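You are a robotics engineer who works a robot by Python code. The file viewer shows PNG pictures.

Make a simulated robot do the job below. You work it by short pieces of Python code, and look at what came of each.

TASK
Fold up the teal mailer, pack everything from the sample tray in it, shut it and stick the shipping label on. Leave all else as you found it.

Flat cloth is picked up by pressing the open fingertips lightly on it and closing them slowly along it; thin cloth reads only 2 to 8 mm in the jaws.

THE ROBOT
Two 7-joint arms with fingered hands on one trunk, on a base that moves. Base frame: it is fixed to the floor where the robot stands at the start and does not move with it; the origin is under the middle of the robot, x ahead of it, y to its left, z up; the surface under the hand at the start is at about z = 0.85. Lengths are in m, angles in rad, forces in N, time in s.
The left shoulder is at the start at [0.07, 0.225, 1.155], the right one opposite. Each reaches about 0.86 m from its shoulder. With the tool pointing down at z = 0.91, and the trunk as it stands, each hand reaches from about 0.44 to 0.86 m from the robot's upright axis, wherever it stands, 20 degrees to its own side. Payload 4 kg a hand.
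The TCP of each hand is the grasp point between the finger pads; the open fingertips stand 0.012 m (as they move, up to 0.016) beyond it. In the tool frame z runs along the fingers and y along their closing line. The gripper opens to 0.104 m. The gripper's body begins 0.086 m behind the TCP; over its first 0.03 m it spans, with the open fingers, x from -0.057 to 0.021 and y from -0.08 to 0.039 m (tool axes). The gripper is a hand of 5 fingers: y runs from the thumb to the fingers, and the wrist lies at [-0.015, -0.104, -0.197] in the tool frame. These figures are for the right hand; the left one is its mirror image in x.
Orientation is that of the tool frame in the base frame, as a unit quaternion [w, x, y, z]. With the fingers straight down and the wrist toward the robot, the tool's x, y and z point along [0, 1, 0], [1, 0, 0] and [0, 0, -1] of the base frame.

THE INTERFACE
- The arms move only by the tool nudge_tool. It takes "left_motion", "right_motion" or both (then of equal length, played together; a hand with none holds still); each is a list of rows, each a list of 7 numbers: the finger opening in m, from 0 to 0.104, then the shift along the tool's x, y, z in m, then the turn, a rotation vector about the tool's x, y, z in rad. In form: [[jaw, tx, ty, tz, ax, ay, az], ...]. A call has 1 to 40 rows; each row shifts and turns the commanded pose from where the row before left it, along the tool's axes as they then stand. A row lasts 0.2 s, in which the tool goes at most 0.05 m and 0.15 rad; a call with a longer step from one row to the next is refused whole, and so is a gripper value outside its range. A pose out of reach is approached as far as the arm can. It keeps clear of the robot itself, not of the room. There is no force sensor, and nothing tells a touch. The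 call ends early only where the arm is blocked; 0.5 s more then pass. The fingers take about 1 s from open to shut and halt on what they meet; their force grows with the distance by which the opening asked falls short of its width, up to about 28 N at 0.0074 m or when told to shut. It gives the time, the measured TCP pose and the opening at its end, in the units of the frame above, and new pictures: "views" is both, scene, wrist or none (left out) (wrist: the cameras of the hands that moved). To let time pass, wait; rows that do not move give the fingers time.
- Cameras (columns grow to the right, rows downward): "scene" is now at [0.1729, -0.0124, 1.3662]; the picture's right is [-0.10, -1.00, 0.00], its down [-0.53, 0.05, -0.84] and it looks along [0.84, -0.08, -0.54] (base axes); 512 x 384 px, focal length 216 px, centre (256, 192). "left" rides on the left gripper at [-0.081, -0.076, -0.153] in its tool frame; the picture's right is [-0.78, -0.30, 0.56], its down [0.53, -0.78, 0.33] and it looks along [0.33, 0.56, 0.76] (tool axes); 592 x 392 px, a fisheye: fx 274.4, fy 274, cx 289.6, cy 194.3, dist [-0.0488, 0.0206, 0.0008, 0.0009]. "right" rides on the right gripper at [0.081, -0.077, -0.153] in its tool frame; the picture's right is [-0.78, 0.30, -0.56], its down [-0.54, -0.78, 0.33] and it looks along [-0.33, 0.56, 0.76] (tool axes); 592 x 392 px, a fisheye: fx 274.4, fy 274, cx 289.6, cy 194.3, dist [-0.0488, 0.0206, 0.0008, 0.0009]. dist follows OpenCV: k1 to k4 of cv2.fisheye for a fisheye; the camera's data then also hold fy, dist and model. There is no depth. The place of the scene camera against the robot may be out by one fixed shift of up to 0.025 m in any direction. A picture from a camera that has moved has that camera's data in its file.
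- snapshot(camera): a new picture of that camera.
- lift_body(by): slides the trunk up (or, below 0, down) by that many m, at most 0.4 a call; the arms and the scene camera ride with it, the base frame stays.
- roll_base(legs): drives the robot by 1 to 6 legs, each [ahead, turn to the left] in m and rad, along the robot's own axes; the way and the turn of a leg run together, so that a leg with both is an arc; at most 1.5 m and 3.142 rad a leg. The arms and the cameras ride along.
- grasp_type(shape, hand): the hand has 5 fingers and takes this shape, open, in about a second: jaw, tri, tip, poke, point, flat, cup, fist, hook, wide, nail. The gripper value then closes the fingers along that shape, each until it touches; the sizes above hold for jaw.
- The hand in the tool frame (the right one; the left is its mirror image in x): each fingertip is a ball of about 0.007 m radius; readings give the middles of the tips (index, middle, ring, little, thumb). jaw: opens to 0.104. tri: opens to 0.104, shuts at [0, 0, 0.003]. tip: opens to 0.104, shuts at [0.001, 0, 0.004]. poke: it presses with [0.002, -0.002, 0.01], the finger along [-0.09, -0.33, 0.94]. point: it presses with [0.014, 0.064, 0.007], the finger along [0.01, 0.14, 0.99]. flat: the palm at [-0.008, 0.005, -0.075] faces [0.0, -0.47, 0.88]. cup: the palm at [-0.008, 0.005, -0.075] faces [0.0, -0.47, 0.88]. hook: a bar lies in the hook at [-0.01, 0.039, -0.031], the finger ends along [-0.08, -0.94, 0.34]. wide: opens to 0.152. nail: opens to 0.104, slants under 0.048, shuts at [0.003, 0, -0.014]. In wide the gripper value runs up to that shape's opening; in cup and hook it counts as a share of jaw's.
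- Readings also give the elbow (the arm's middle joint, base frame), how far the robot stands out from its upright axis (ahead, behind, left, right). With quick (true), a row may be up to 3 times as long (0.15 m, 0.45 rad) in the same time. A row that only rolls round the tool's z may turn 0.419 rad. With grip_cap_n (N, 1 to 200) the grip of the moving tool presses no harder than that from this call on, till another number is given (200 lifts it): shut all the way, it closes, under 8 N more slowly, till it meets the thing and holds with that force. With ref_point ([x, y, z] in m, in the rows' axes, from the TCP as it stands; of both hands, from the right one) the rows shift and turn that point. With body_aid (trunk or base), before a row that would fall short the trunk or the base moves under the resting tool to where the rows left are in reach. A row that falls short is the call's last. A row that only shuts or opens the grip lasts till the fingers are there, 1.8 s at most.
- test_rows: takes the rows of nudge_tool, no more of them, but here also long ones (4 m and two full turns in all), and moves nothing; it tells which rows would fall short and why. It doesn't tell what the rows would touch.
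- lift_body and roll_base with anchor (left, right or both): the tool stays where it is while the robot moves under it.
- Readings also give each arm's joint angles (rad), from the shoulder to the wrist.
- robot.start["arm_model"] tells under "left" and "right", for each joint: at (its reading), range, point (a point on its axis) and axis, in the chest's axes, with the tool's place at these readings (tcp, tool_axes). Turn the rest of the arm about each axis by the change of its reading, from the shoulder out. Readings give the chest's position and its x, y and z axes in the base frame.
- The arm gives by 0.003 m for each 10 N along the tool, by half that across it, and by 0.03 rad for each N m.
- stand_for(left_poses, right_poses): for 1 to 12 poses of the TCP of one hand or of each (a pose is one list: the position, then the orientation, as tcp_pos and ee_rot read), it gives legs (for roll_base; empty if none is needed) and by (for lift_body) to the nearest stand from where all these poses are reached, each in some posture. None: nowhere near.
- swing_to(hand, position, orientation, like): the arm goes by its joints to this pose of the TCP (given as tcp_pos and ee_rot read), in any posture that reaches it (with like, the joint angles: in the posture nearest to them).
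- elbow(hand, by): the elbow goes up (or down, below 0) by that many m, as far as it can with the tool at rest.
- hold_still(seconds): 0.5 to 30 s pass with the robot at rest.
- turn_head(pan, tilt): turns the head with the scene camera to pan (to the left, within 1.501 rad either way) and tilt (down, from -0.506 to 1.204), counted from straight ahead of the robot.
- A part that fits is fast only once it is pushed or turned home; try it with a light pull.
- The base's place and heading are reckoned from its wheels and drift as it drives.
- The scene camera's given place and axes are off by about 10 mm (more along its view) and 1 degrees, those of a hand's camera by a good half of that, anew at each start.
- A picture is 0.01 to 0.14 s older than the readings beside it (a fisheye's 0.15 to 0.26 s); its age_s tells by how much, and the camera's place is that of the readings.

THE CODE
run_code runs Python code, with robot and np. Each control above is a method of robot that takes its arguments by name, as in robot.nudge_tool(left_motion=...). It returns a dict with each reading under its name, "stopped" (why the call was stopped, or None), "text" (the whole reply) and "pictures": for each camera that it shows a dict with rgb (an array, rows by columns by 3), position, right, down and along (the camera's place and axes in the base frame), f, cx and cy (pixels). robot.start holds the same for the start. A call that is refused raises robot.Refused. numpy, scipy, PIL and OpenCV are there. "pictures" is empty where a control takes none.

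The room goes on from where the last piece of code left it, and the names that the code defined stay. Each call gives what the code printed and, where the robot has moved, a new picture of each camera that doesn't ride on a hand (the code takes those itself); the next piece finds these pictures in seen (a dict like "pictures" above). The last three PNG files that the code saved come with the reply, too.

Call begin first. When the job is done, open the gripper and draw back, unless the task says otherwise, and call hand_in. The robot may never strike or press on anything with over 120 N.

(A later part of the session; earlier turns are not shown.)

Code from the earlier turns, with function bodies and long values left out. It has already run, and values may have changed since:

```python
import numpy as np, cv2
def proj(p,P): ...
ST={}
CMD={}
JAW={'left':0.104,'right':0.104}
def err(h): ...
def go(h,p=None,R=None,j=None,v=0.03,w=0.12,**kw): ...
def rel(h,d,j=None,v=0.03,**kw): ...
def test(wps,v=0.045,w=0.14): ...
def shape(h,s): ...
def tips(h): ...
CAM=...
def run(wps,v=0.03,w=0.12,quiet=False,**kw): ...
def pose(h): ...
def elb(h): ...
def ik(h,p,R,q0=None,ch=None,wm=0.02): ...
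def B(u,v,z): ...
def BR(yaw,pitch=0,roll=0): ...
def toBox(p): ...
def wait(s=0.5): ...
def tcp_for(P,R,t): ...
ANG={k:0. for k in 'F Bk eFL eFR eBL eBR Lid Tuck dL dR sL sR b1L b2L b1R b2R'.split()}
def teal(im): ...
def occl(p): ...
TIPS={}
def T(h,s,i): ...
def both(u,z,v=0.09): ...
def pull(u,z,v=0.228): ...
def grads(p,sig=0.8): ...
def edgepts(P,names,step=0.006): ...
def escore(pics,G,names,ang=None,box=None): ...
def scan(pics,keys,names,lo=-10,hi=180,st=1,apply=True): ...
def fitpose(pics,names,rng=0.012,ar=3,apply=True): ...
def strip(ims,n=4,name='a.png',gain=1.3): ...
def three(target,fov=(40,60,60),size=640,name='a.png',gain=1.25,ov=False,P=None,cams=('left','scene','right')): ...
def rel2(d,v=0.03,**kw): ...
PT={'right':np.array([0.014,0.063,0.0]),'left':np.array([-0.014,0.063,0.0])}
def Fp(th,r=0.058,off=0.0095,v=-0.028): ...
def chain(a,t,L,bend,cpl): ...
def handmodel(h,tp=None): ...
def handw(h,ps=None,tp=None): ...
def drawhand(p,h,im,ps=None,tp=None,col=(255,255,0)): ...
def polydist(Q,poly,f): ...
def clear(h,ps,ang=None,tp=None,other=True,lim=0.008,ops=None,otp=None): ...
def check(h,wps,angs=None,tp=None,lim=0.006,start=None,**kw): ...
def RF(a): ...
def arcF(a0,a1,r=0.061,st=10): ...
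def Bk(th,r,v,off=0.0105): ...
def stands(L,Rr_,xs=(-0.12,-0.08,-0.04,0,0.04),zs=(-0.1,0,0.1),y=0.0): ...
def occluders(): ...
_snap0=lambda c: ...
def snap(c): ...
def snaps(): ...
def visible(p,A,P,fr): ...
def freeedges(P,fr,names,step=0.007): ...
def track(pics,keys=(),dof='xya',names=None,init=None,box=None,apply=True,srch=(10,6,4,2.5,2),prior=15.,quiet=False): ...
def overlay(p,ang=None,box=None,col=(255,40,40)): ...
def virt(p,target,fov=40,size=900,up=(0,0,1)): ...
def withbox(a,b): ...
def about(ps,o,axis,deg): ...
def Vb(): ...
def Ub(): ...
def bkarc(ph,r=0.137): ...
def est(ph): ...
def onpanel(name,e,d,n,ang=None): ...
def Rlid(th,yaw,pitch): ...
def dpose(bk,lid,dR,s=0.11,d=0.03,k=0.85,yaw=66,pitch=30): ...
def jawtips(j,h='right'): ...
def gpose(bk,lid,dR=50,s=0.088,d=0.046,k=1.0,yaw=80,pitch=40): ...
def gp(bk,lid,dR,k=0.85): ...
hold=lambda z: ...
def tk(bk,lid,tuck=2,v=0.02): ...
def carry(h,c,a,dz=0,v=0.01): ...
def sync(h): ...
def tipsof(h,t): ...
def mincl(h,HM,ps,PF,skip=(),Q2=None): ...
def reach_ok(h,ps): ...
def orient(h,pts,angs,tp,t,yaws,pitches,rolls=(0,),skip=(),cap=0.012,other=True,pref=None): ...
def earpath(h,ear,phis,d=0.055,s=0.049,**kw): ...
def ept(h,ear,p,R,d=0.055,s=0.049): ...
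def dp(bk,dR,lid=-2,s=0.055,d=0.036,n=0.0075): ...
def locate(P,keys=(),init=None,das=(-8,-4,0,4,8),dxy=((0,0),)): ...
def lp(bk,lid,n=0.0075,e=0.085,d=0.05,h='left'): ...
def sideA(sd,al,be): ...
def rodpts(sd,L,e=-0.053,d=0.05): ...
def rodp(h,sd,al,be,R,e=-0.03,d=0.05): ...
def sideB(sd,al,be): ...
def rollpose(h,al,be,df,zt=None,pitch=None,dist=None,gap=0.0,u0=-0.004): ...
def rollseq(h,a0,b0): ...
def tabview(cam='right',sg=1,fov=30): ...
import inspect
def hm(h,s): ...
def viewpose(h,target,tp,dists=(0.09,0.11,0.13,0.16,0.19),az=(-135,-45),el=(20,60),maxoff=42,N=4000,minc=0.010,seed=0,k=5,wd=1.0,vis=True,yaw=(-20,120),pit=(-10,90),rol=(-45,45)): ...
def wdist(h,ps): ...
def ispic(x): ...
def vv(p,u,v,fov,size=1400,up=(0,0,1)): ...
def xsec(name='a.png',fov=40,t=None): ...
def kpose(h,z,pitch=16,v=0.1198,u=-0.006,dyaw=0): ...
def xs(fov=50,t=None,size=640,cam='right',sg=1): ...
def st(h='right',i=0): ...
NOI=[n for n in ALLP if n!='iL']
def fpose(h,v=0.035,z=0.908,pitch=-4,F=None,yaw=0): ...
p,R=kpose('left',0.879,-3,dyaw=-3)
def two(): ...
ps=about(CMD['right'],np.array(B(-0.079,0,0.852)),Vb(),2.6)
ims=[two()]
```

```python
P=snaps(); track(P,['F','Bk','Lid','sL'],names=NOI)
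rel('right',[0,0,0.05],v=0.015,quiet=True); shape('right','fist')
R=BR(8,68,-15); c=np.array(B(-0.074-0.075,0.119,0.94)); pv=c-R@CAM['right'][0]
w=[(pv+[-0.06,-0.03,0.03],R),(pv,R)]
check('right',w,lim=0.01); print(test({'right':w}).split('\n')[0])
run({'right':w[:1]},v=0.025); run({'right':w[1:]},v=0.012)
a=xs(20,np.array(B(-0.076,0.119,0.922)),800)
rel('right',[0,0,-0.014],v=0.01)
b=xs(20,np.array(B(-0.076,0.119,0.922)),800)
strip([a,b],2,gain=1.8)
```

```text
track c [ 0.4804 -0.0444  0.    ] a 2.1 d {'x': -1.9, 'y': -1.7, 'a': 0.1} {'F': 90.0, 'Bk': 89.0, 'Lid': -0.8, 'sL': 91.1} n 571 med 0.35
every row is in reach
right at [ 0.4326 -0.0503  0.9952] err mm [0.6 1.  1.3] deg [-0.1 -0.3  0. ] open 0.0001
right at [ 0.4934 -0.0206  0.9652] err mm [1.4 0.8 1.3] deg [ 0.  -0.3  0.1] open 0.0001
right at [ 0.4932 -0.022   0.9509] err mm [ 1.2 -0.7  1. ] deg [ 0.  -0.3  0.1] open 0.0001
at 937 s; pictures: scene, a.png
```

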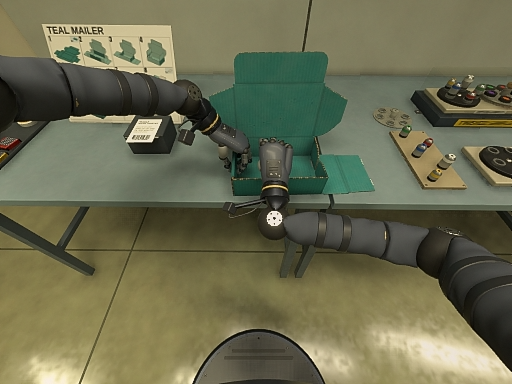

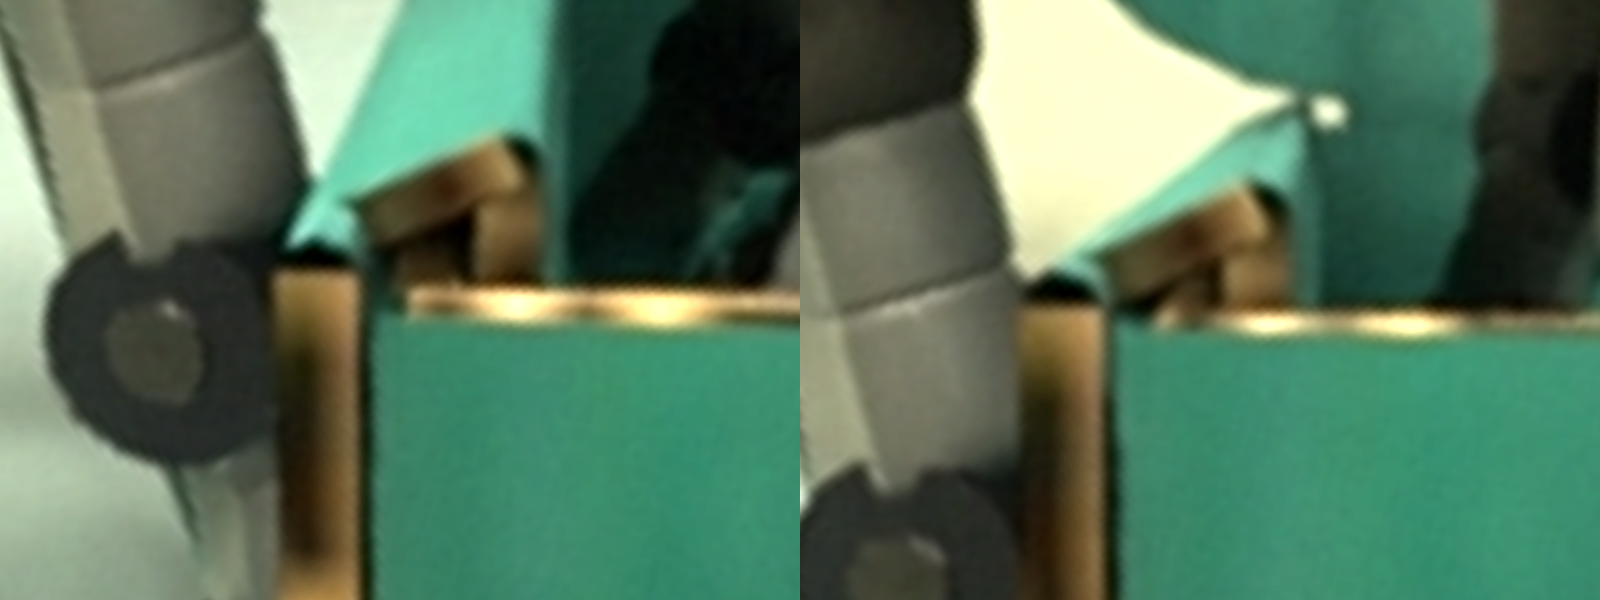

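```python
Pm,rm,nmm=handmodel('right')
for n in dict.fromkeys(nmm):
    if n in('palm','cam','wrist'): continue
    q=Pm[nmm==n]; print(n,np.round(q[0],4),np.round(q[-1],4))
print(np.round(ST['right_fingertips'],4))
P=snaps(); c=pose('right')[0]+pose('right')[1]@np.array([-0.005,0,-0.04])
ims=[]
for cam,fv in(('scene',22),('left',40),('right',55)):
    v=virt(P[cam],c,fv,640); ims.append(v['rgb'])
ims2=[]
for cam,fv in(('scene',22),('left',40),('right',55)):
    v=virt(P[cam],c,fv,640); ims2.append(drawhand(v,'right',v['rgb'].copy()))
strip(ims+ims2,3,gain=1.5)
```

```text
idx1 [ 0.008  0.021 -0.066] [ 0.0053  0.0085 -0.027 ]
idx2 [ 0.0053  0.0085 -0.027 ] [ 0.0034 -0.0123 -0.0408]
idx3 [ 0.0034 -0.0123 -0.0408] [ 0.0048 -0.0053 -0.0579]
mid1 [-0.01   0.025 -0.064] [-0.0101  0.007  -0.0227]
mid2 [-0.0101  0.007  -0.0227] [-0.0101 -0.0157 -0.039 ]
mid3 [-0.0101 -0.0157 -0.039 ] [-0.0101 -0.0084 -0.0571]
ring1 [-0.027  0.021 -0.067] [-0.0258  0.0027 -0.0292]
ring2 [-0.0258  0.0027 -0.0292] [-0.0249 -0.018  -0.045 ]
ring3 [-0.0249 -0.018  -0.045 ] [-0.0254 -0.0103 -0.0629]
lit1 [-0.043  0.012 -0.072] [-0.0391  0.0026 -0.0406]
lit2 [-0.0391  0.0026 -0.0406] [-0.0353 -0.0144 -0.0504]
lit3 [-0.0353 -0.0144 -0.0504] [-0.0373 -0.01   -0.0677]
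th1 [ 0.004 -0.028 -0.094] [ 0.0204 -0.022  -0.0525]
th2 [ 0.0204 -0.022  -0.0525] [ 0.0256 -0.0051 -0.0271]
th3 [ 0.0256 -0.0051 -0.0271] [ 0.0203  0.0186 -0.0192]
[[ 0.0048 -0.0053 -0.0579]
 [-0.0101 -0.0084 -0.0571]
 [-0.0254 -0.0103 -0.0629]
 [-0.0373 -0.01   -0.0677]
 [ 0.0203  0.0186 -0.0192]]
at 937 s; pictures: a.png
```

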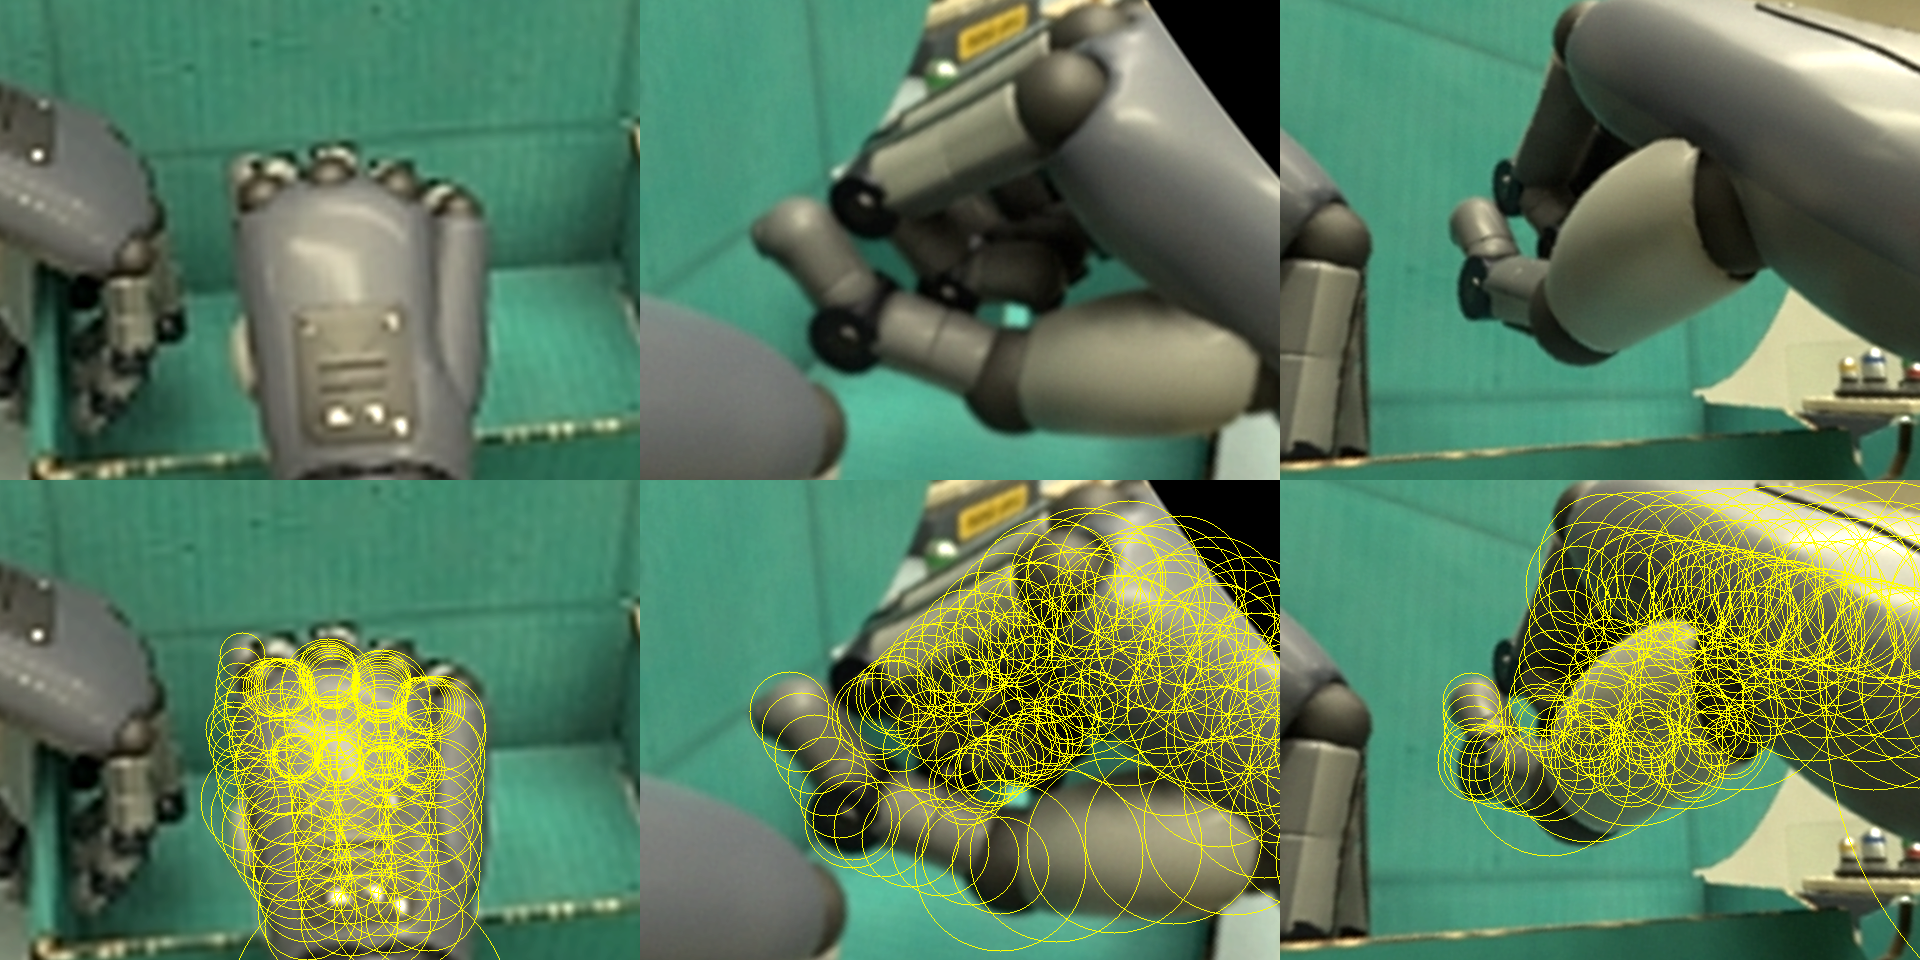

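```python
P=snaps(); ANG.update(b1L=66.5,b2L=113.5); track(P,['F','Bk','Lid','sL'],names=NOI)
KN={'right':np.array([-0.010,0.012,-0.0215]),'left':np.array([0.010,0.012,-0.0215])}
R=BR(5,17); pk=tcp_for(np.array(B(-0.055,0.1175,0.9305+0.009+0.008)),R,KN['right'])
w=[(pk+[-0.05,-0.06,0.05],BR(8,45,-8)),(pk+[-0.015,0,0.015],R),(pk,R)]
check('right',w+[(pk-[0,0,0.007],R)],lim=0.008); print([wdist('right',x)[0] for x in w]); print(test({'right':w}).split('\n')[0])
```

```text
track c [ 0.4802 -0.0444  0.    ] a 1.6 d {'x': -0.2, 'y': 0.0, 'a': -1.7} {'F': 87.4, 'Bk': 89.3, 'Lid': -2.9, 'sL': 93.7} n 700 med 0.49
 wp 2 {'bL:mid1': 8, 'OTHER:th3': 8}
 wp 3 {'eFL:mid1': 6, 'eFL:mid2': 7, 'sL:mid1': 4, 'sL:mid2': 5, 'bL:mid1': 1, 'bL:mid2': 2, 'iL:mid1': 3, 'iL:mid2': 4, 'OTHER:th3': 8}
[0.317, 0.4, 0.414]
every row is in reach
at 937 s; pictures: scene
```

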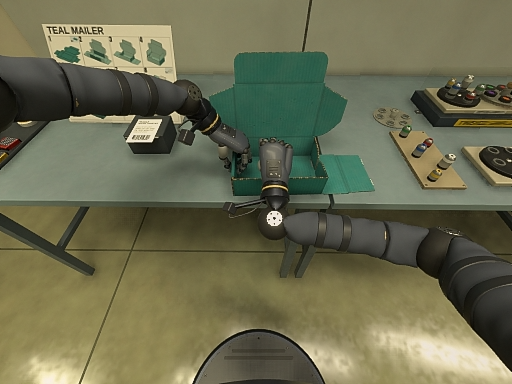

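```python
ANG['sL']=90.3
v=virt(P['right'],np.array(B(-0.076,0.119,0.922)),24,800); im=cv2.convertScaleAbs(v['rgb'],alpha=1.6)
for uu in (-0.076,0.076):
    for vv_,zz in ((0.123,0.926),(0.1166,0.9288)):
        q=proj(v,np.array(B(uu,vv_,zz))); cv2.drawMarker(im,(int(q[0]),int(q[1])),(255,0,0),cv2.MARKER_CROSS,14,1)
v2=virt(P['left'],np.array(B(-0.06,0.119,0.922)),30,800); im2=cv2.convertScaleAbs(v2['rgb'],alpha=1.6)
for uu in (-0.076,-0.055,-0.035):
    for vv_,zz in ((0.123,0.926),(0.1166,0.9288)):
        q=proj(v2,np.array(B(uu,vv_,zz))); cv2.drawMarker(im2,(int(q[0]),int(q[1])),(255,0,0),cv2.MARKER_CROSS,14,1)
strip([im,im2],2,gain=1)
```

```text
at 937 s; pictures: a.png
```

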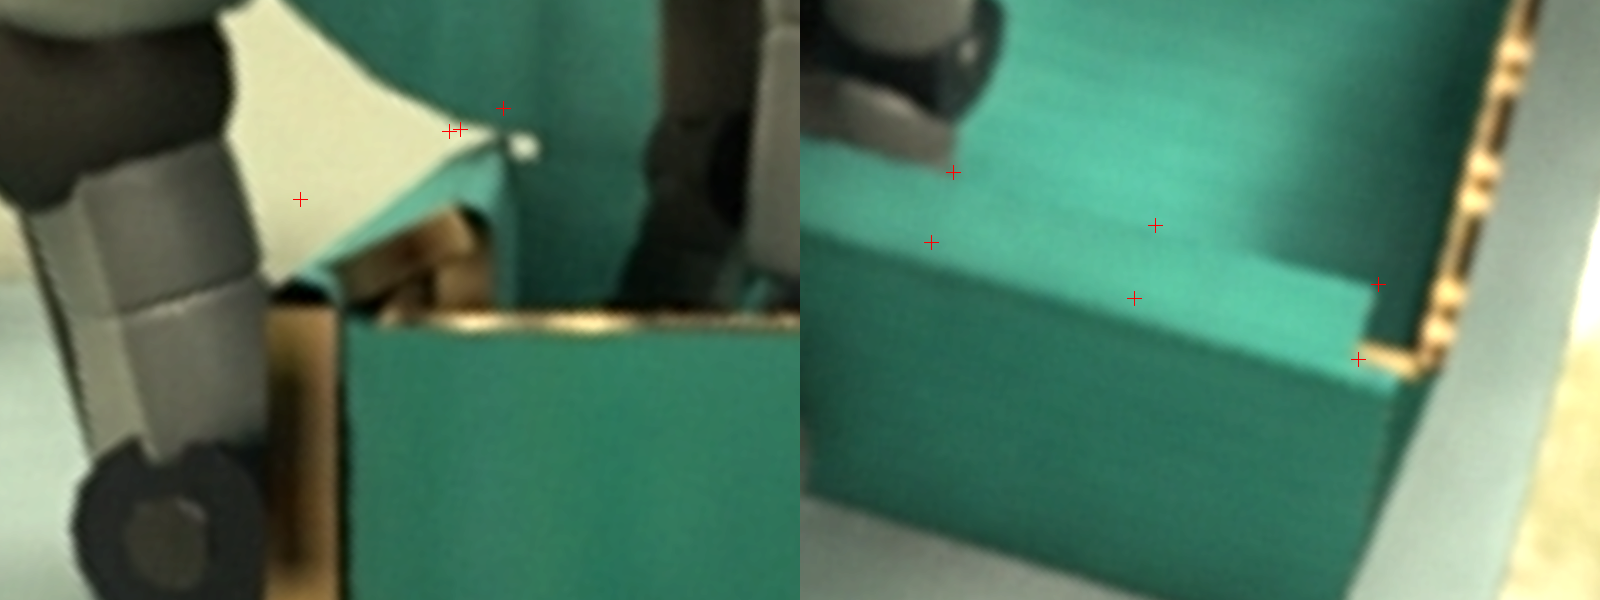

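```python
pk=tcp_for(np.array(B(-0.055,0.1172,0.945)),R,KN['right'])
w=[(pk+[-0.05,-0.06,0.05],BR(8,45,-8)),(pk+[-0.015,0,0.015],R),(pk,R)]
run({'right':w[:2]},v=0.025); run({'right':w[2:]},v=0.008)
def kn(h='right'):
    p,R_=pose(h); e=err(h); o='left' if h=='right' else 'right'
    print('cmd z %.4f'%CMD[h][0][2],'kn',np.round(toBox(p+R_@KN[h]),4),'err',np.round(e[0]*1e3,1),np.round(e[1],1),'mid',np.round(ST[h+'_fingertips'][1],4),'|',np.round([toBox(t)[1] for t in tips(o)],4))
def two(): return np.vstack([virt(snap('right'),np.array(B(-0.068,0.118,0.923)),16,480)['rgb'],virt(snap('left'),np.array(B(-0.06,0.118,0.925)),26,480)['rgb']])
kn(); ims=[two()]
for d in (0.006,0.003,0.003):
    rel('right',[0,0,-d],v=0.002,quiet=True); kn(); ims.append(two())
strip(ims,4,gain=1.6)
```

```text
right at [0.4027 0.0799 0.9377] err mm [ 2.1 -0.7  1.8] deg [0.3 0.1 0.3] open 0.0001
right at [0.4169 0.0803 0.9218] err mm [ 1.3 -0.2  0.9] deg [0.1 0.1 0.3] open 0.0001
cmd z 0.9209 kn [-0.0536  0.1169  0.9458] err [ 1.3 -0.2  0.9] [0.1 0.1 0.3] mid [-0.0101 -0.0084 -0.0571] | [0.1113 0.1098 0.1105 0.1105 0.1325]
cmd z 0.9149 kn [-0.0538  0.1178  0.9413] err [1.1 0.7 2.4] [0.1 0.1 0.2] mid [-0.0101 -0.0084 -0.0571] | [0.1112 0.1096 0.1103 0.1103 0.1324]
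cmd z 0.9119 kn [-0.0543  0.1157  0.9369] err [ 0.7 -1.4  1. ] [0.1 0.1 0.2] mid [-0.0101 -0.0084 -0.0571] | [0.1112 0.1096 0.1103 0.1103 0.1324]
cmd z 0.9089 kn [-0.0543  0.1169  0.9353] err [ 0.6 -0.3  2.4] [0.  0.2 0.1] mid [-0.0101 -0.0084 -0.0571] | [0.1112 0.1096 0.1103 0.1103 0.1324]
at 944 s; pictures: scene, a.png
```

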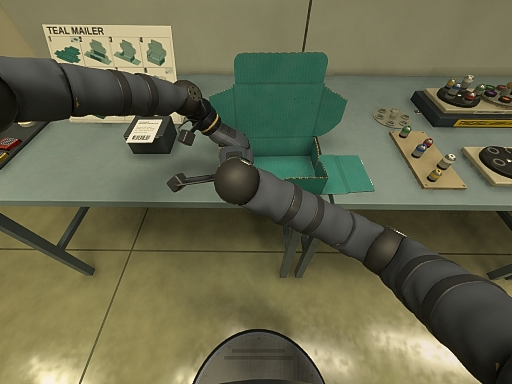

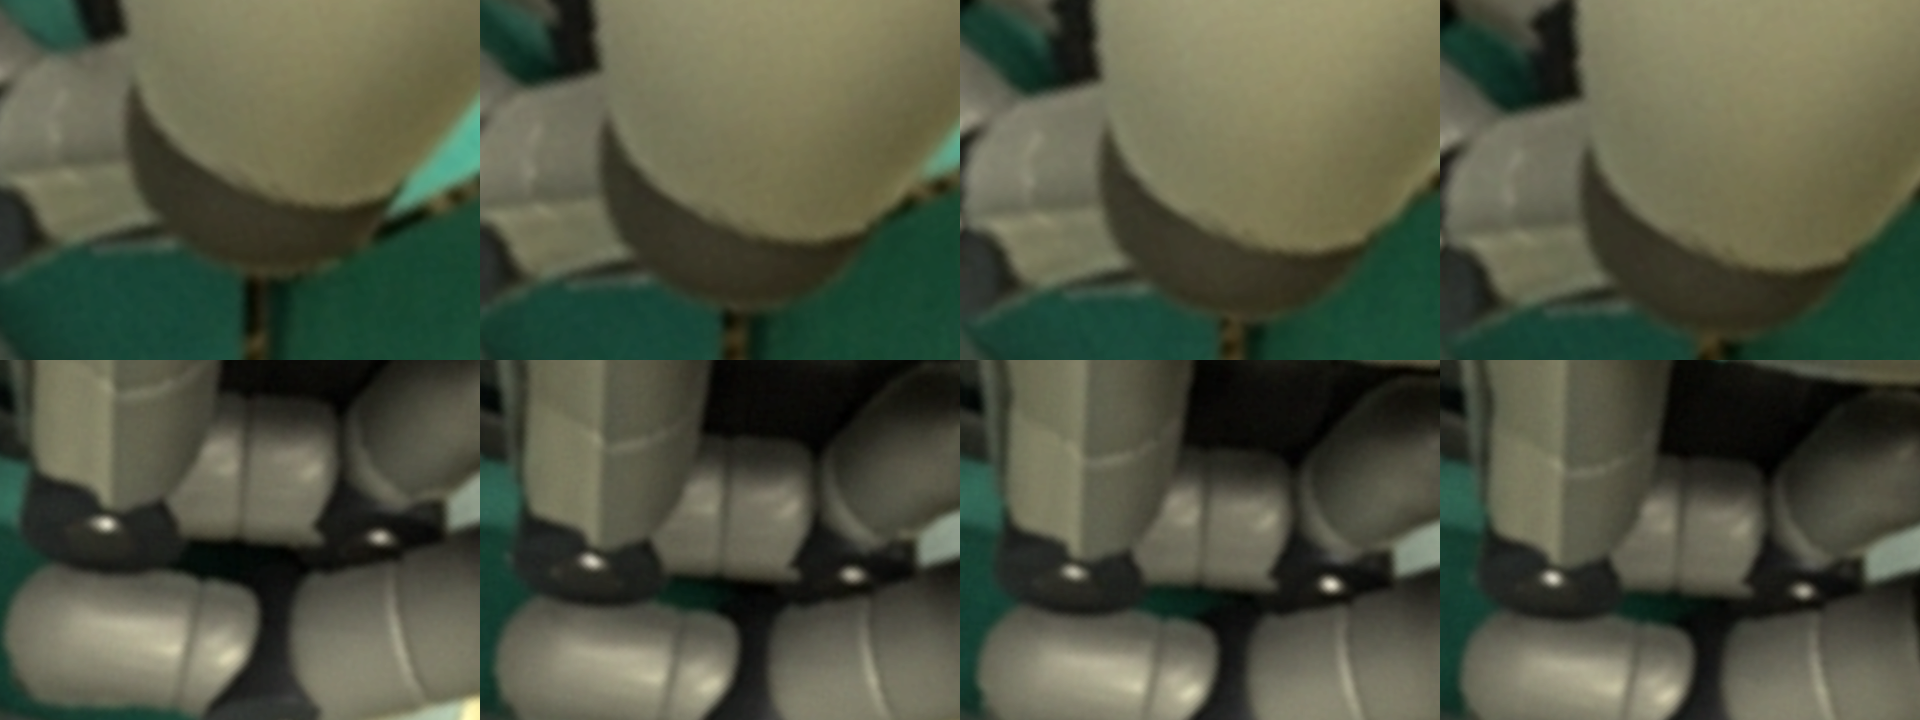

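```python
def one(): return virt(snap('left'),np.array(B(-0.03,0.118,0.925)),22,480)['rgb']
ims=[one()]
for k in range(7):
    rel('right',[0,0,-0.003],v=0.002,quiet=True); kn()
    if k%2==0: ims.append(one())
    e=err('right')[0]
    if e[2]>0.0135 or np.abs(e[:2]).max()>0.005: break
ims.append(one())
strip(ims[-4:],4,gain=1.6)
```

```text
cmd z 0.9059 kn [-0.0522  0.1166  0.9315] err [ 2.7 -0.5  1.6] [0.  0.2 0.1] mid [-0.0101 -0.0084 -0.0571] | [0.1112 0.1096 0.1103 0.1103 0.1324]
cmd z 0.9029 kn [-0.0541  0.1173  0.9293] err [0.7 0.2 2.4] [0.2 0.2 0.2] mid [-0.0101 -0.0084 -0.0571] | [0.1112 0.1096 0.1103 0.1103 0.1324]
cmd z 0.8999 kn [-0.0529  0.1167  0.9241] err [ 2.  -0.4  0.2] [0.2 0.2 0.2] mid [-0.0101 -0.0084 -0.0571] | [0.1112 0.1096 0.1103 0.1103 0.1324]
cmd z 0.8969 kn [-0.0539  0.1161  0.9235] err [ 1.1 -1.   2.6] [ 0.2 -0.1  0.2] mid [-0.0104 -0.0067 -0.0568] | [0.1112 0.1096 0.1103 0.1103 0.1324]
cmd z 0.8939 kn [-0.0538  0.1161  0.9231] err [ 1.2 -1.   5.1] [ 0.2 -0.3  0.4] mid [-0.0092 -0.0069 -0.0576] | [0.1114 0.1096 0.1106 0.1106 0.1326]
cmd z 0.8909 kn [-0.0526  0.1166  0.9234] err [ 2.6 -0.4  8.4] [ 0.4 -0.5  0.3] mid [-0.0103 -0.0067 -0.0571] | [0.1112 0.1094 0.1103 0.1103 0.1324]
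cmd z 0.8879 kn [-0.0543  0.118   0.9224] err [ 1.1  0.9 10.4] [ 0.3 -0.9  0.2] mid [-0.0085 -0.0067 -0.0581] | [0.1103 0.1086 0.1095 0.1095 0.1316]
at 949 s; pictures: scene, a.png
```

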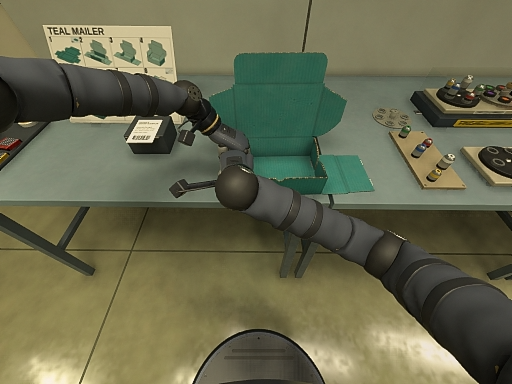

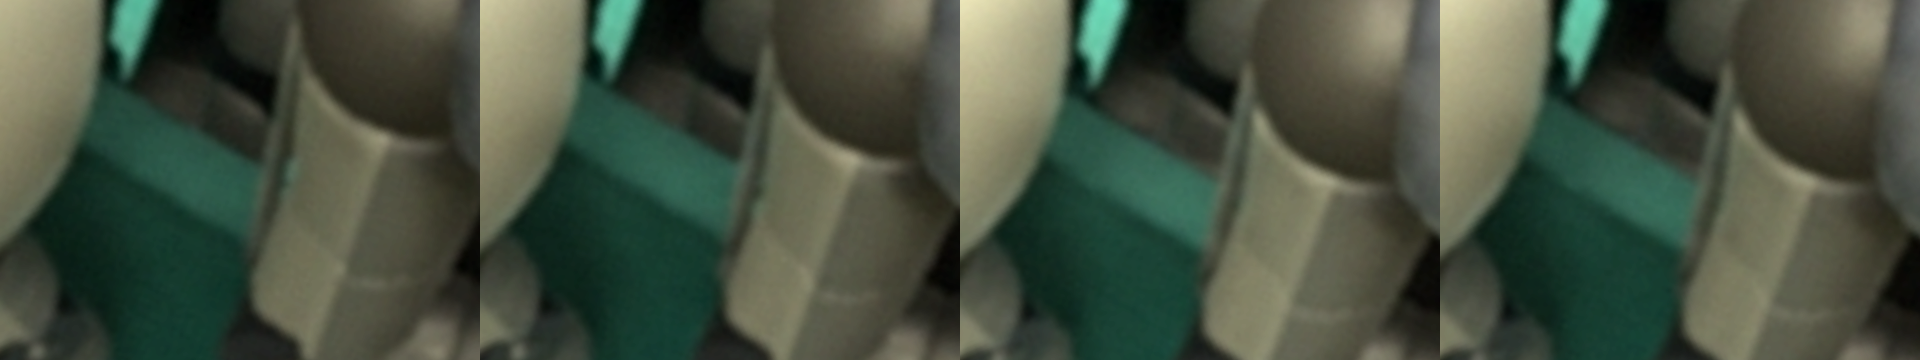

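```python
def one(): return virt(snap('left'),np.array(B(-0.03,0.118,0.925)),12,480)['rgb']
ims=[one()]
for k in range(2):
    rel('right',[0,0,-0.0025],v=0.002,quiet=True); kn(); ims.append(one())
go('left',j=0.012,quiet=True); wait(0.8); kn(); ims.append(one())
strip(ims,4,gain=1.8)
```

```text
cmd z 0.8854 kn [-0.0544  0.1174  0.9223] err [ 0.9  0.3 12.8] [ 0.3 -1.   0.2] mid [-0.0105 -0.0064 -0.057 ] | [0.1104 0.1098 0.1096 0.1096 0.1316]
cmd z 0.8829 kn [-0.0519  0.116   0.9219] err [ 3.7 -1.  14.9] [ 0.4 -1.3  0.2] mid [-0.0104 -0.0073 -0.0575] | [0.111  0.1109 0.1107 0.1107 0.1332]
cmd z 0.8829 kn [-0.0537  0.1159  0.9209] err [ 1.8 -1.1 13.9] [ 0.4 -1.1  0.2] mid [-0.0092 -0.007  -0.0566] | [0.1079 0.1062 0.1055 0.1021 0.1336]
at 954 s; pictures: scene, a.png
```

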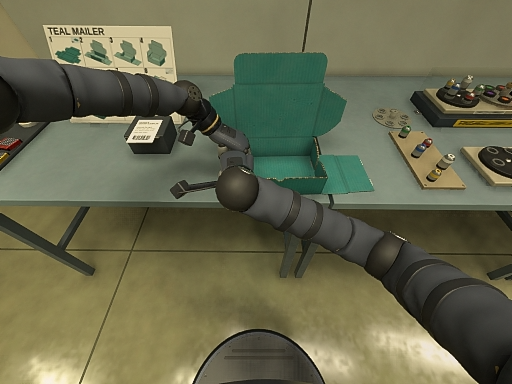

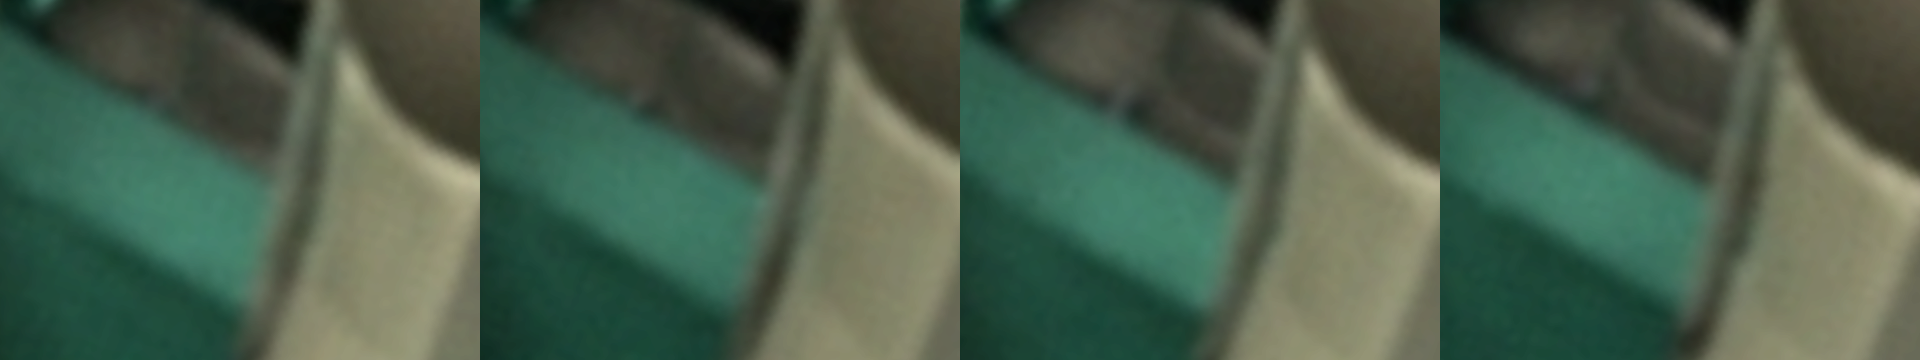

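```python
run({'left':[(None,None,0.012+0.004*k) for k in range(1,9)]+[(None,None,0.044)]*2},quiet=True); kn()
rel('right',[0,0,0.016],v=0.001,quiet=True); kn()
rel('right',[0,0,0.025],v=0.008,quiet=True)
rel('right',[-0.03,-0.10,0.02],v=0.02)
P=three(np.array(B(-0.02,0.10,0.89)),fov=(30,55,40),gain=1.5)
```

```text
cmd z 0.8829 kn [-0.0539  0.1154  0.9208] err [ 1.6 -1.6 13.8] [ 0.5 -1.2  0.3] mid [-0.01   -0.0079 -0.0577] | [0.0907 0.0907 0.0882 0.0859 0.1494]
cmd z 0.8989 kn [-0.0538  0.1152  0.9255] err [ 1.3 -1.9  2.5] [0.1 0.  0.1] mid [-0.01   -0.0079 -0.0577] | [0.0901 0.0901 0.0876 0.0853 0.1488]
right at [ 0.3865 -0.0202  0.9461] err mm [ 0.9 -0.7  2.2] deg [0.2 0.  0.2] open 0.0001
at 964 s; pictures: scene, a.png
```

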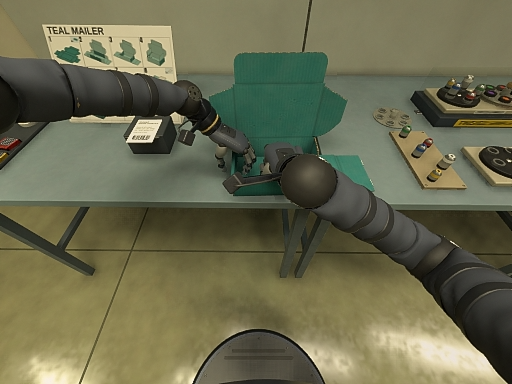

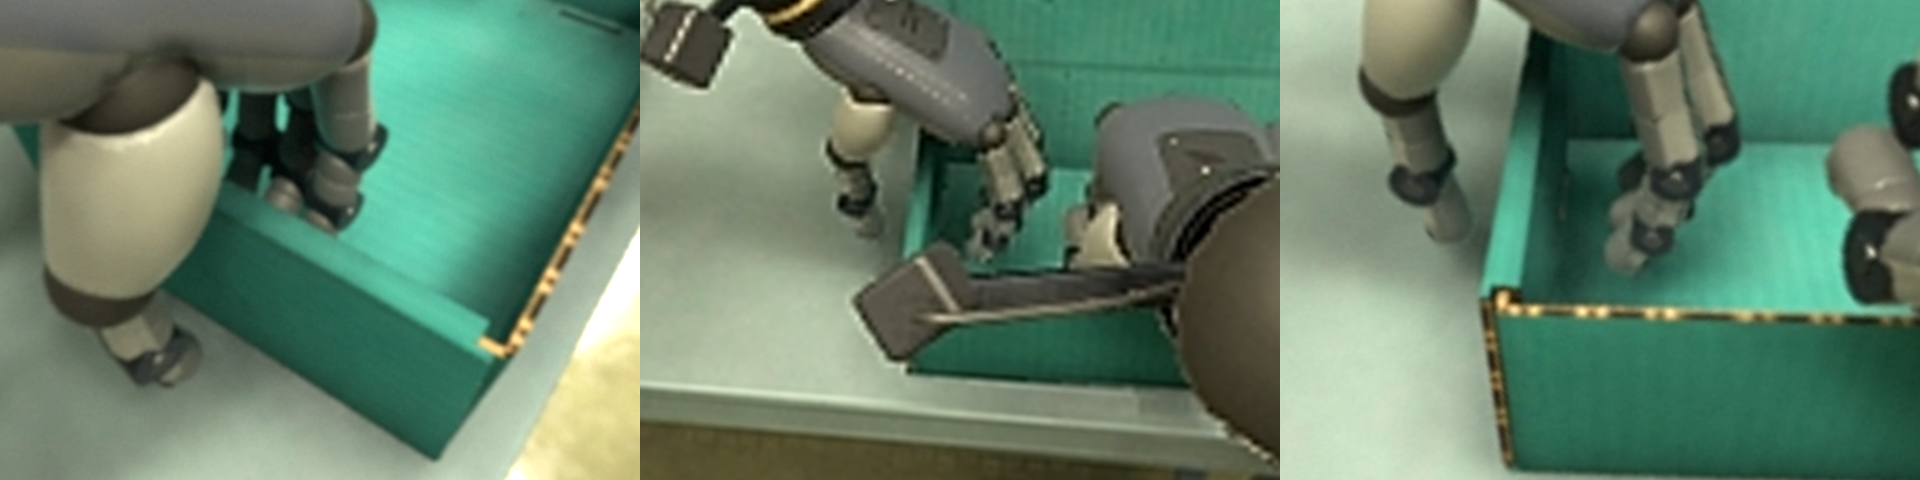

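```python
rel('left',[0,0,0.08],v=0.015); rel('left',[-0.03,0.06,0.03],v=0.02)
ANG.update(b1L=85,b2L=95)
P=snaps(); track(P,['F','Bk','Lid','sL'])
R=BR(8,68,-15); c=np.array(B(-0.074-0.075,0.119,0.932)); pv=c-R@CAM['right'][0]
w=[(pv+[-0.05,-0.01,0.03],R),(pv,R)]
check('right',w,lim=0.01)
run({'right':w[:1]},v=0.025); run({'right':w[1:]},v=0.012)
a=xs(20,np.array(B(-0.076,0.119,0.918)),800)
tgt=np.array(B(-0.03,0.112,0.856))
VP=viewpose('right',tgt,TIPS['fist'],N=6000,dists=(0.11,0.13,0.15,0.17),az=(-120,-70),el=(30,55),maxoff=48)
strip([a],1,gain=1.7)
```

```text
left at [0.4711 0.0753 0.961 ] err mm [-0.8 -1.3 -1. ] deg [-0.  -0.1 -0.2] open 0.0423
left at [0.4415 0.1349 0.9924] err mm [-0.5 -1.7  0.4] deg [ 0.  -0.2 -0.3] open 0.0423
track c [ 0.4787 -0.0432  0.    ] a 2.1 d {'x': -1.5, 'y': 1.2, 'a': 1.6} {'F': 91.7, 'Bk': 88.8, 'Lid': -1.2, 'sL': 90.8} n 808 med 0.35
right at [ 0.4419 -0.0314  0.9874] err mm [ 1.7 -1.3  1.5] deg [-0.1 -0.1  0. ] open 0.0001
right at [ 0.4914 -0.0206  0.9602] err mm [ 1.2 -0.5  4.3] deg [-0.  -0.   0.1] open 0.0001
{'off': 4111, 'reach': 823, 'F': 111, 'Bk': 120, 'OTHER': 78, 'base': 149, 'iL': 96, 'Lid': 213, 'table': 108, 'bL': 33, 'eBL': 28, 'eFR': 37, 'dL': 9, 'sL': 46, 'eFL': 22, 'eBR': 16}
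at 971 s; pictures: scene, a.png
```

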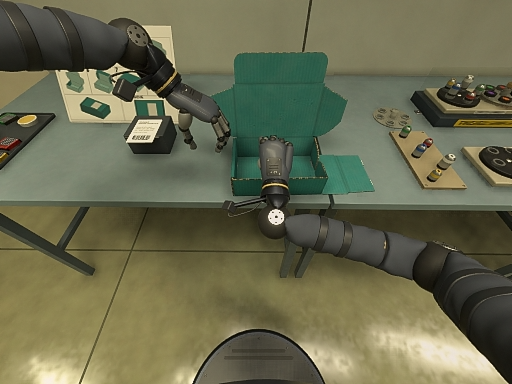

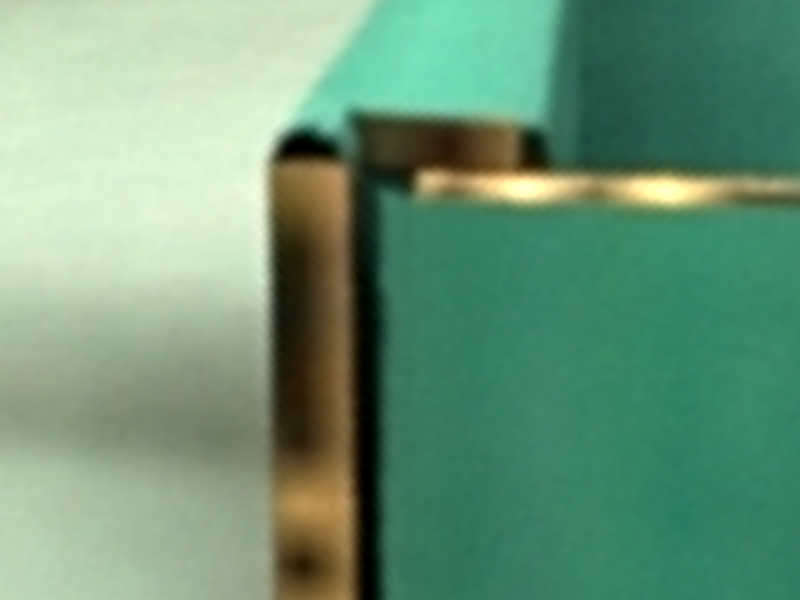

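```python
ANG.update(b1L=90,b2L=90,sL=90)
rel('right',[-0.06,-0.06,0.05],v=0.025,quiet=True)
R=BR(50,40); w=[(np.array([0.40,-0.25,1.03]),R)]
check('right',w); run({'right':w},v=0.03)
shape('right','point'); shape('left','tri'); go('left',j=0.04,quiet=True)
P=snaps(); track(P,['F','Bk','Lid','dR','eFR','eBR','Tuck','dL'])
three(np.array(B(0,-0.05,0.95)),fov=(55,80,80),P=P,ov=True)
pf,Rf=fpose('left',v=-0.055,pitch=0)
wl=[(pf+[0,0.05,0.07],BR(-30,10)),(pf+[0,0,0.045],Rf),(pf,Rf)]
print([wdist('left',x)[0] for x in wl]); check('left',wl,lim=0.008); print(test({'left':wl}).split('\n')[0])
```

```text
right at [ 0.4012 -0.2511  1.0339] err mm [ 1.2 -1.1  3.9] deg [-0.  -0.2 -0.2] open 0.0001
track c [ 0.4817 -0.0448  0.    ] a 2.0 d {'x': 3.1, 'y': -1.5, 'a': -0.4} {'F': 89.3, 'Bk': 92.6, 'Lid': -6.8, 'dR': 27.2, 'eFR': 91.1, 'eBR': 93.9, 'Tuck': 6.2, 'dL': -5.3} n 1280 med 0.43
[0.392, 0.469, 0.472]
 wp 2 {'F:ring2': 8}
left hand would fall short: row 1, 2, 3 (row 1: joint 5, 7 at its end (1 is at the shoulder); short by 0.04 m and 0.227 rad; another posture of the arm reaches the last pose; with body_aid the robot looks for a place from which the rows are in reach)
at 979 s; pictures: scene, a.png
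```

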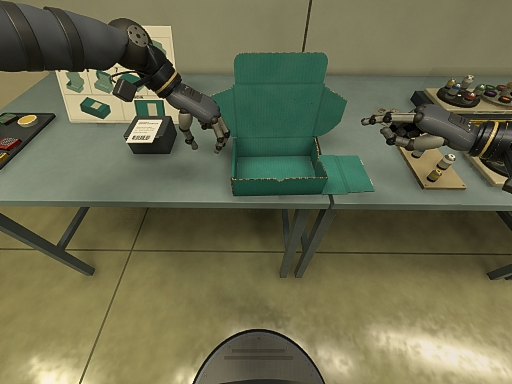

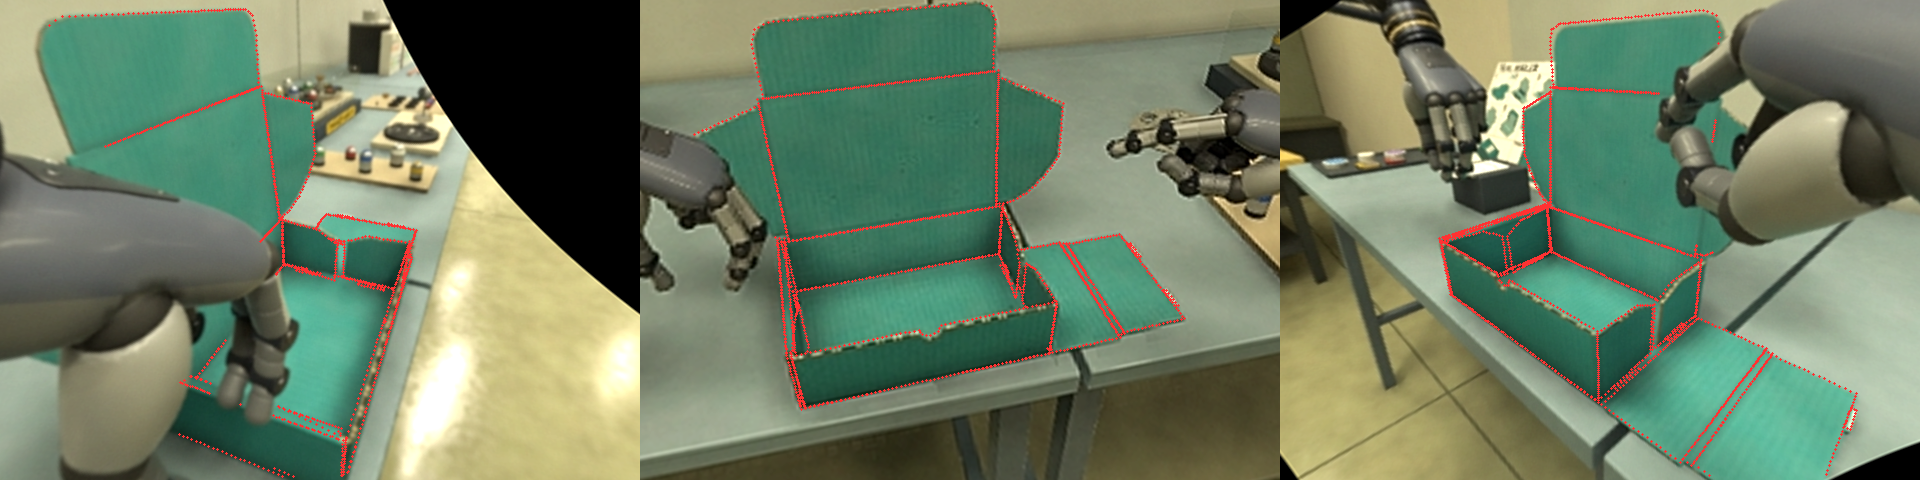

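```python
print(ST['left_joint angles'],elb('left'),ST['right_joint angles'],elb('right'))
print([j['range'] for j in robot.start['arm_model']['left']['joints']] if 'joints' in robot.start['arm_model']['left'] else robot.start['arm_model']['left'])
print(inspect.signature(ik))
for mid in [BR(-45,0),BR(-45,30),BR(-20,30)]:
  for dy in (0.05,0.15):
    wl=[(pf+[0,dy,0.07],mid),(pf+[0,0,0.045],Rf),(pf,Rf)]
    print(dy,test({'left':wl}).split('\n')[0][:150])
```

```text
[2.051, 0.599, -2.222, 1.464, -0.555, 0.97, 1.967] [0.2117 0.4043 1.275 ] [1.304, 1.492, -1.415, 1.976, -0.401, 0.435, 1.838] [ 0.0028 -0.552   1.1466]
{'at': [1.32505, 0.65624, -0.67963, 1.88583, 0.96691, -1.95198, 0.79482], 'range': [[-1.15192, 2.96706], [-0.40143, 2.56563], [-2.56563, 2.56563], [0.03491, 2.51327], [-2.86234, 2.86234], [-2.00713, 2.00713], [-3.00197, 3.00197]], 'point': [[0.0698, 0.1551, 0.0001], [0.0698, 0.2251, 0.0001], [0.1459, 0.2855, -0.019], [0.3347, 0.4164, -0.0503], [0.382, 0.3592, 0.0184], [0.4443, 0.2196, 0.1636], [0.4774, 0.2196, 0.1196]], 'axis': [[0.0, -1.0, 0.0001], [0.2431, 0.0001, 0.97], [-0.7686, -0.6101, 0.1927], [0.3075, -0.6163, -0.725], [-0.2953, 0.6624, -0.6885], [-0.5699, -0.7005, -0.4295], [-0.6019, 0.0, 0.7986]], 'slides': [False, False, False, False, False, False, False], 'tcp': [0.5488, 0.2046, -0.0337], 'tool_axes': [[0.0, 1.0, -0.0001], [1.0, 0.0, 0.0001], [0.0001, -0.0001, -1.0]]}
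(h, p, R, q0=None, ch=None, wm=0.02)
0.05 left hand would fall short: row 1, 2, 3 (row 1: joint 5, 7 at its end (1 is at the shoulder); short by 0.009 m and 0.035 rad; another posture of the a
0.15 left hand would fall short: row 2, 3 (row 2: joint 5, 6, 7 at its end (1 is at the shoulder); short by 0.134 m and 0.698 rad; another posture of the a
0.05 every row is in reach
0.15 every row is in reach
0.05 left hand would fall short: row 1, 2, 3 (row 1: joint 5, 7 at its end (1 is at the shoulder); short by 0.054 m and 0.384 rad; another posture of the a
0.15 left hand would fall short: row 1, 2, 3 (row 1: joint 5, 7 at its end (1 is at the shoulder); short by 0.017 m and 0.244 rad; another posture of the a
at 979 s; pictures: scene
```

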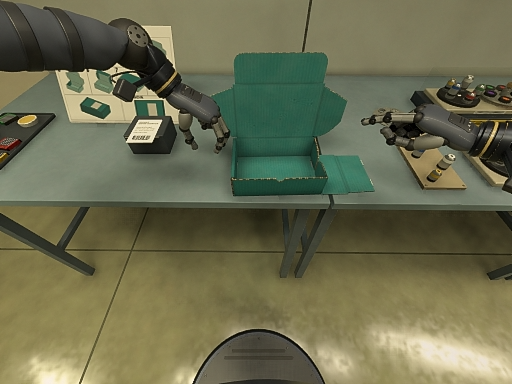

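```python
wl=[(pf+[0,0.12,0.07],BR(-45,30)),(pf+[0,0,0.045],Rf),(pf,Rf)]
check('left',wl,lim=0.008); print(test({'left':wl}).split('\n')[0][:150])
run({'left':wl[:2]},v=0.025,w=0.1); print(ST['left_joint angles'],elb('left'))
run({'left':wl[2:]},v=0.012)
go('left',j=0.0,grip_cap_n=20); rel('left',[0,0,-0.004],v=0.003)
P=snaps(); track(P,['F','Bk','Lid','dR'])
pts=[np.array(B(u,-0.155,0.997)) for u in (0.02,0.045,0.07,0.095,0.12)]
angs=[{'dR':27},{'dR':27},{'dR':5,'Lid':-10},{'dR':-15,'Lid':-15},{'dR':-35,'Lid':-22}]
W=orient('right',pts,angs,TIPS['point'],PT['right'],range(-10,71,10),range(20,91,10),(-30,0,30),skip=[('dR','idx3')],pref=(20,70,0))
```

```text
wp 2 {'F:ring2': 8}
every row is in reach
left at [ 0.403  -0.1022  0.9572] err mm [-1.   0.3  0.2] deg [-0.2  0.3 -0.1] open 0.0392
[1.932, -0.037, -1.95, 1.632, 1.255, -1.253, 1.803] [0.265  0.2007 1.2658]
left at [ 0.4038 -0.1024  0.9126] err mm [-0.1  0.1  0.6] deg [-0.1  0.1 -0.2] open 0.0392
left at [ 0.404  -0.1024  0.9125] err mm [0.1 0.1 0.5] deg [-0.1  0.1 -0.2] open 0.0002
left at [ 0.4032 -0.1036  0.9113] err mm [-0.7 -1.2  3.3] deg [-0.3 -0.  -0.3] open 0.0002
track c [ 0.4806 -0.0446  0.    ] a 1.5 d {'x': -1.1, 'y': 0.2, 'a': -1.5} {'F': 86.7, 'Bk': 97.5, 'Lid': -14.5, 'dR': 38.3} n 790 med 0.43
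[((10, 70, 0), 29, 'eFR:th1'), ((10, 70, 0), 16, 'dR:idx2'), ((10, 70, 0), 7, 'dR:idx2'), ((20, 70, 0), 6, 'dR:idx2'), ((30, 70, 0), 10, 'dR:idx2')]
at 988 s; pictures: scene
```

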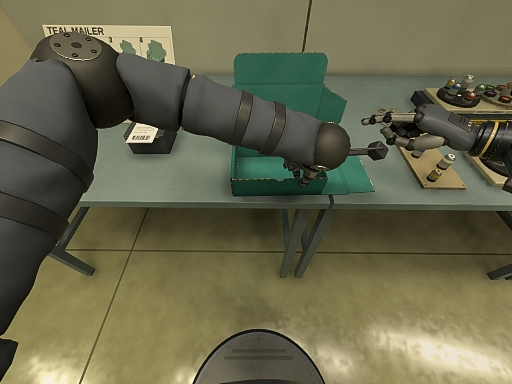

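```python
ANG.update(F=89.5,Bk=90,Lid=-3.5,dR=27.5,Tuck=3,dL=-2)
R=BR(22,68)
def fp(u,v=-0.155,z=0.997): return (tcp_for(np.array(B(u,v,z)),R,PT['right']),R)
w=[fp(0.0,-0.19,1.01),fp(0.035)]
check('right',w); print([wdist('right',x)[0] for x in w]); print(test({'right':w+[fp(0.13)]}).split('\n')[0][:200])
run({'right':w},v=0.02)
P=three(np.array(B(0.06,-0.13,0.99)),fov=(35,55,50),ov=True,P=snaps())
```

```text
[0.412, 0.435]
every row is in reach
right at [ 0.5046 -0.2213  0.9417] err mm [ 0.9 -0.4  3.1] deg [ 0.2 -0.2 -0. ] open 0.0001
at 990 s; pictures: scene, a.png
```

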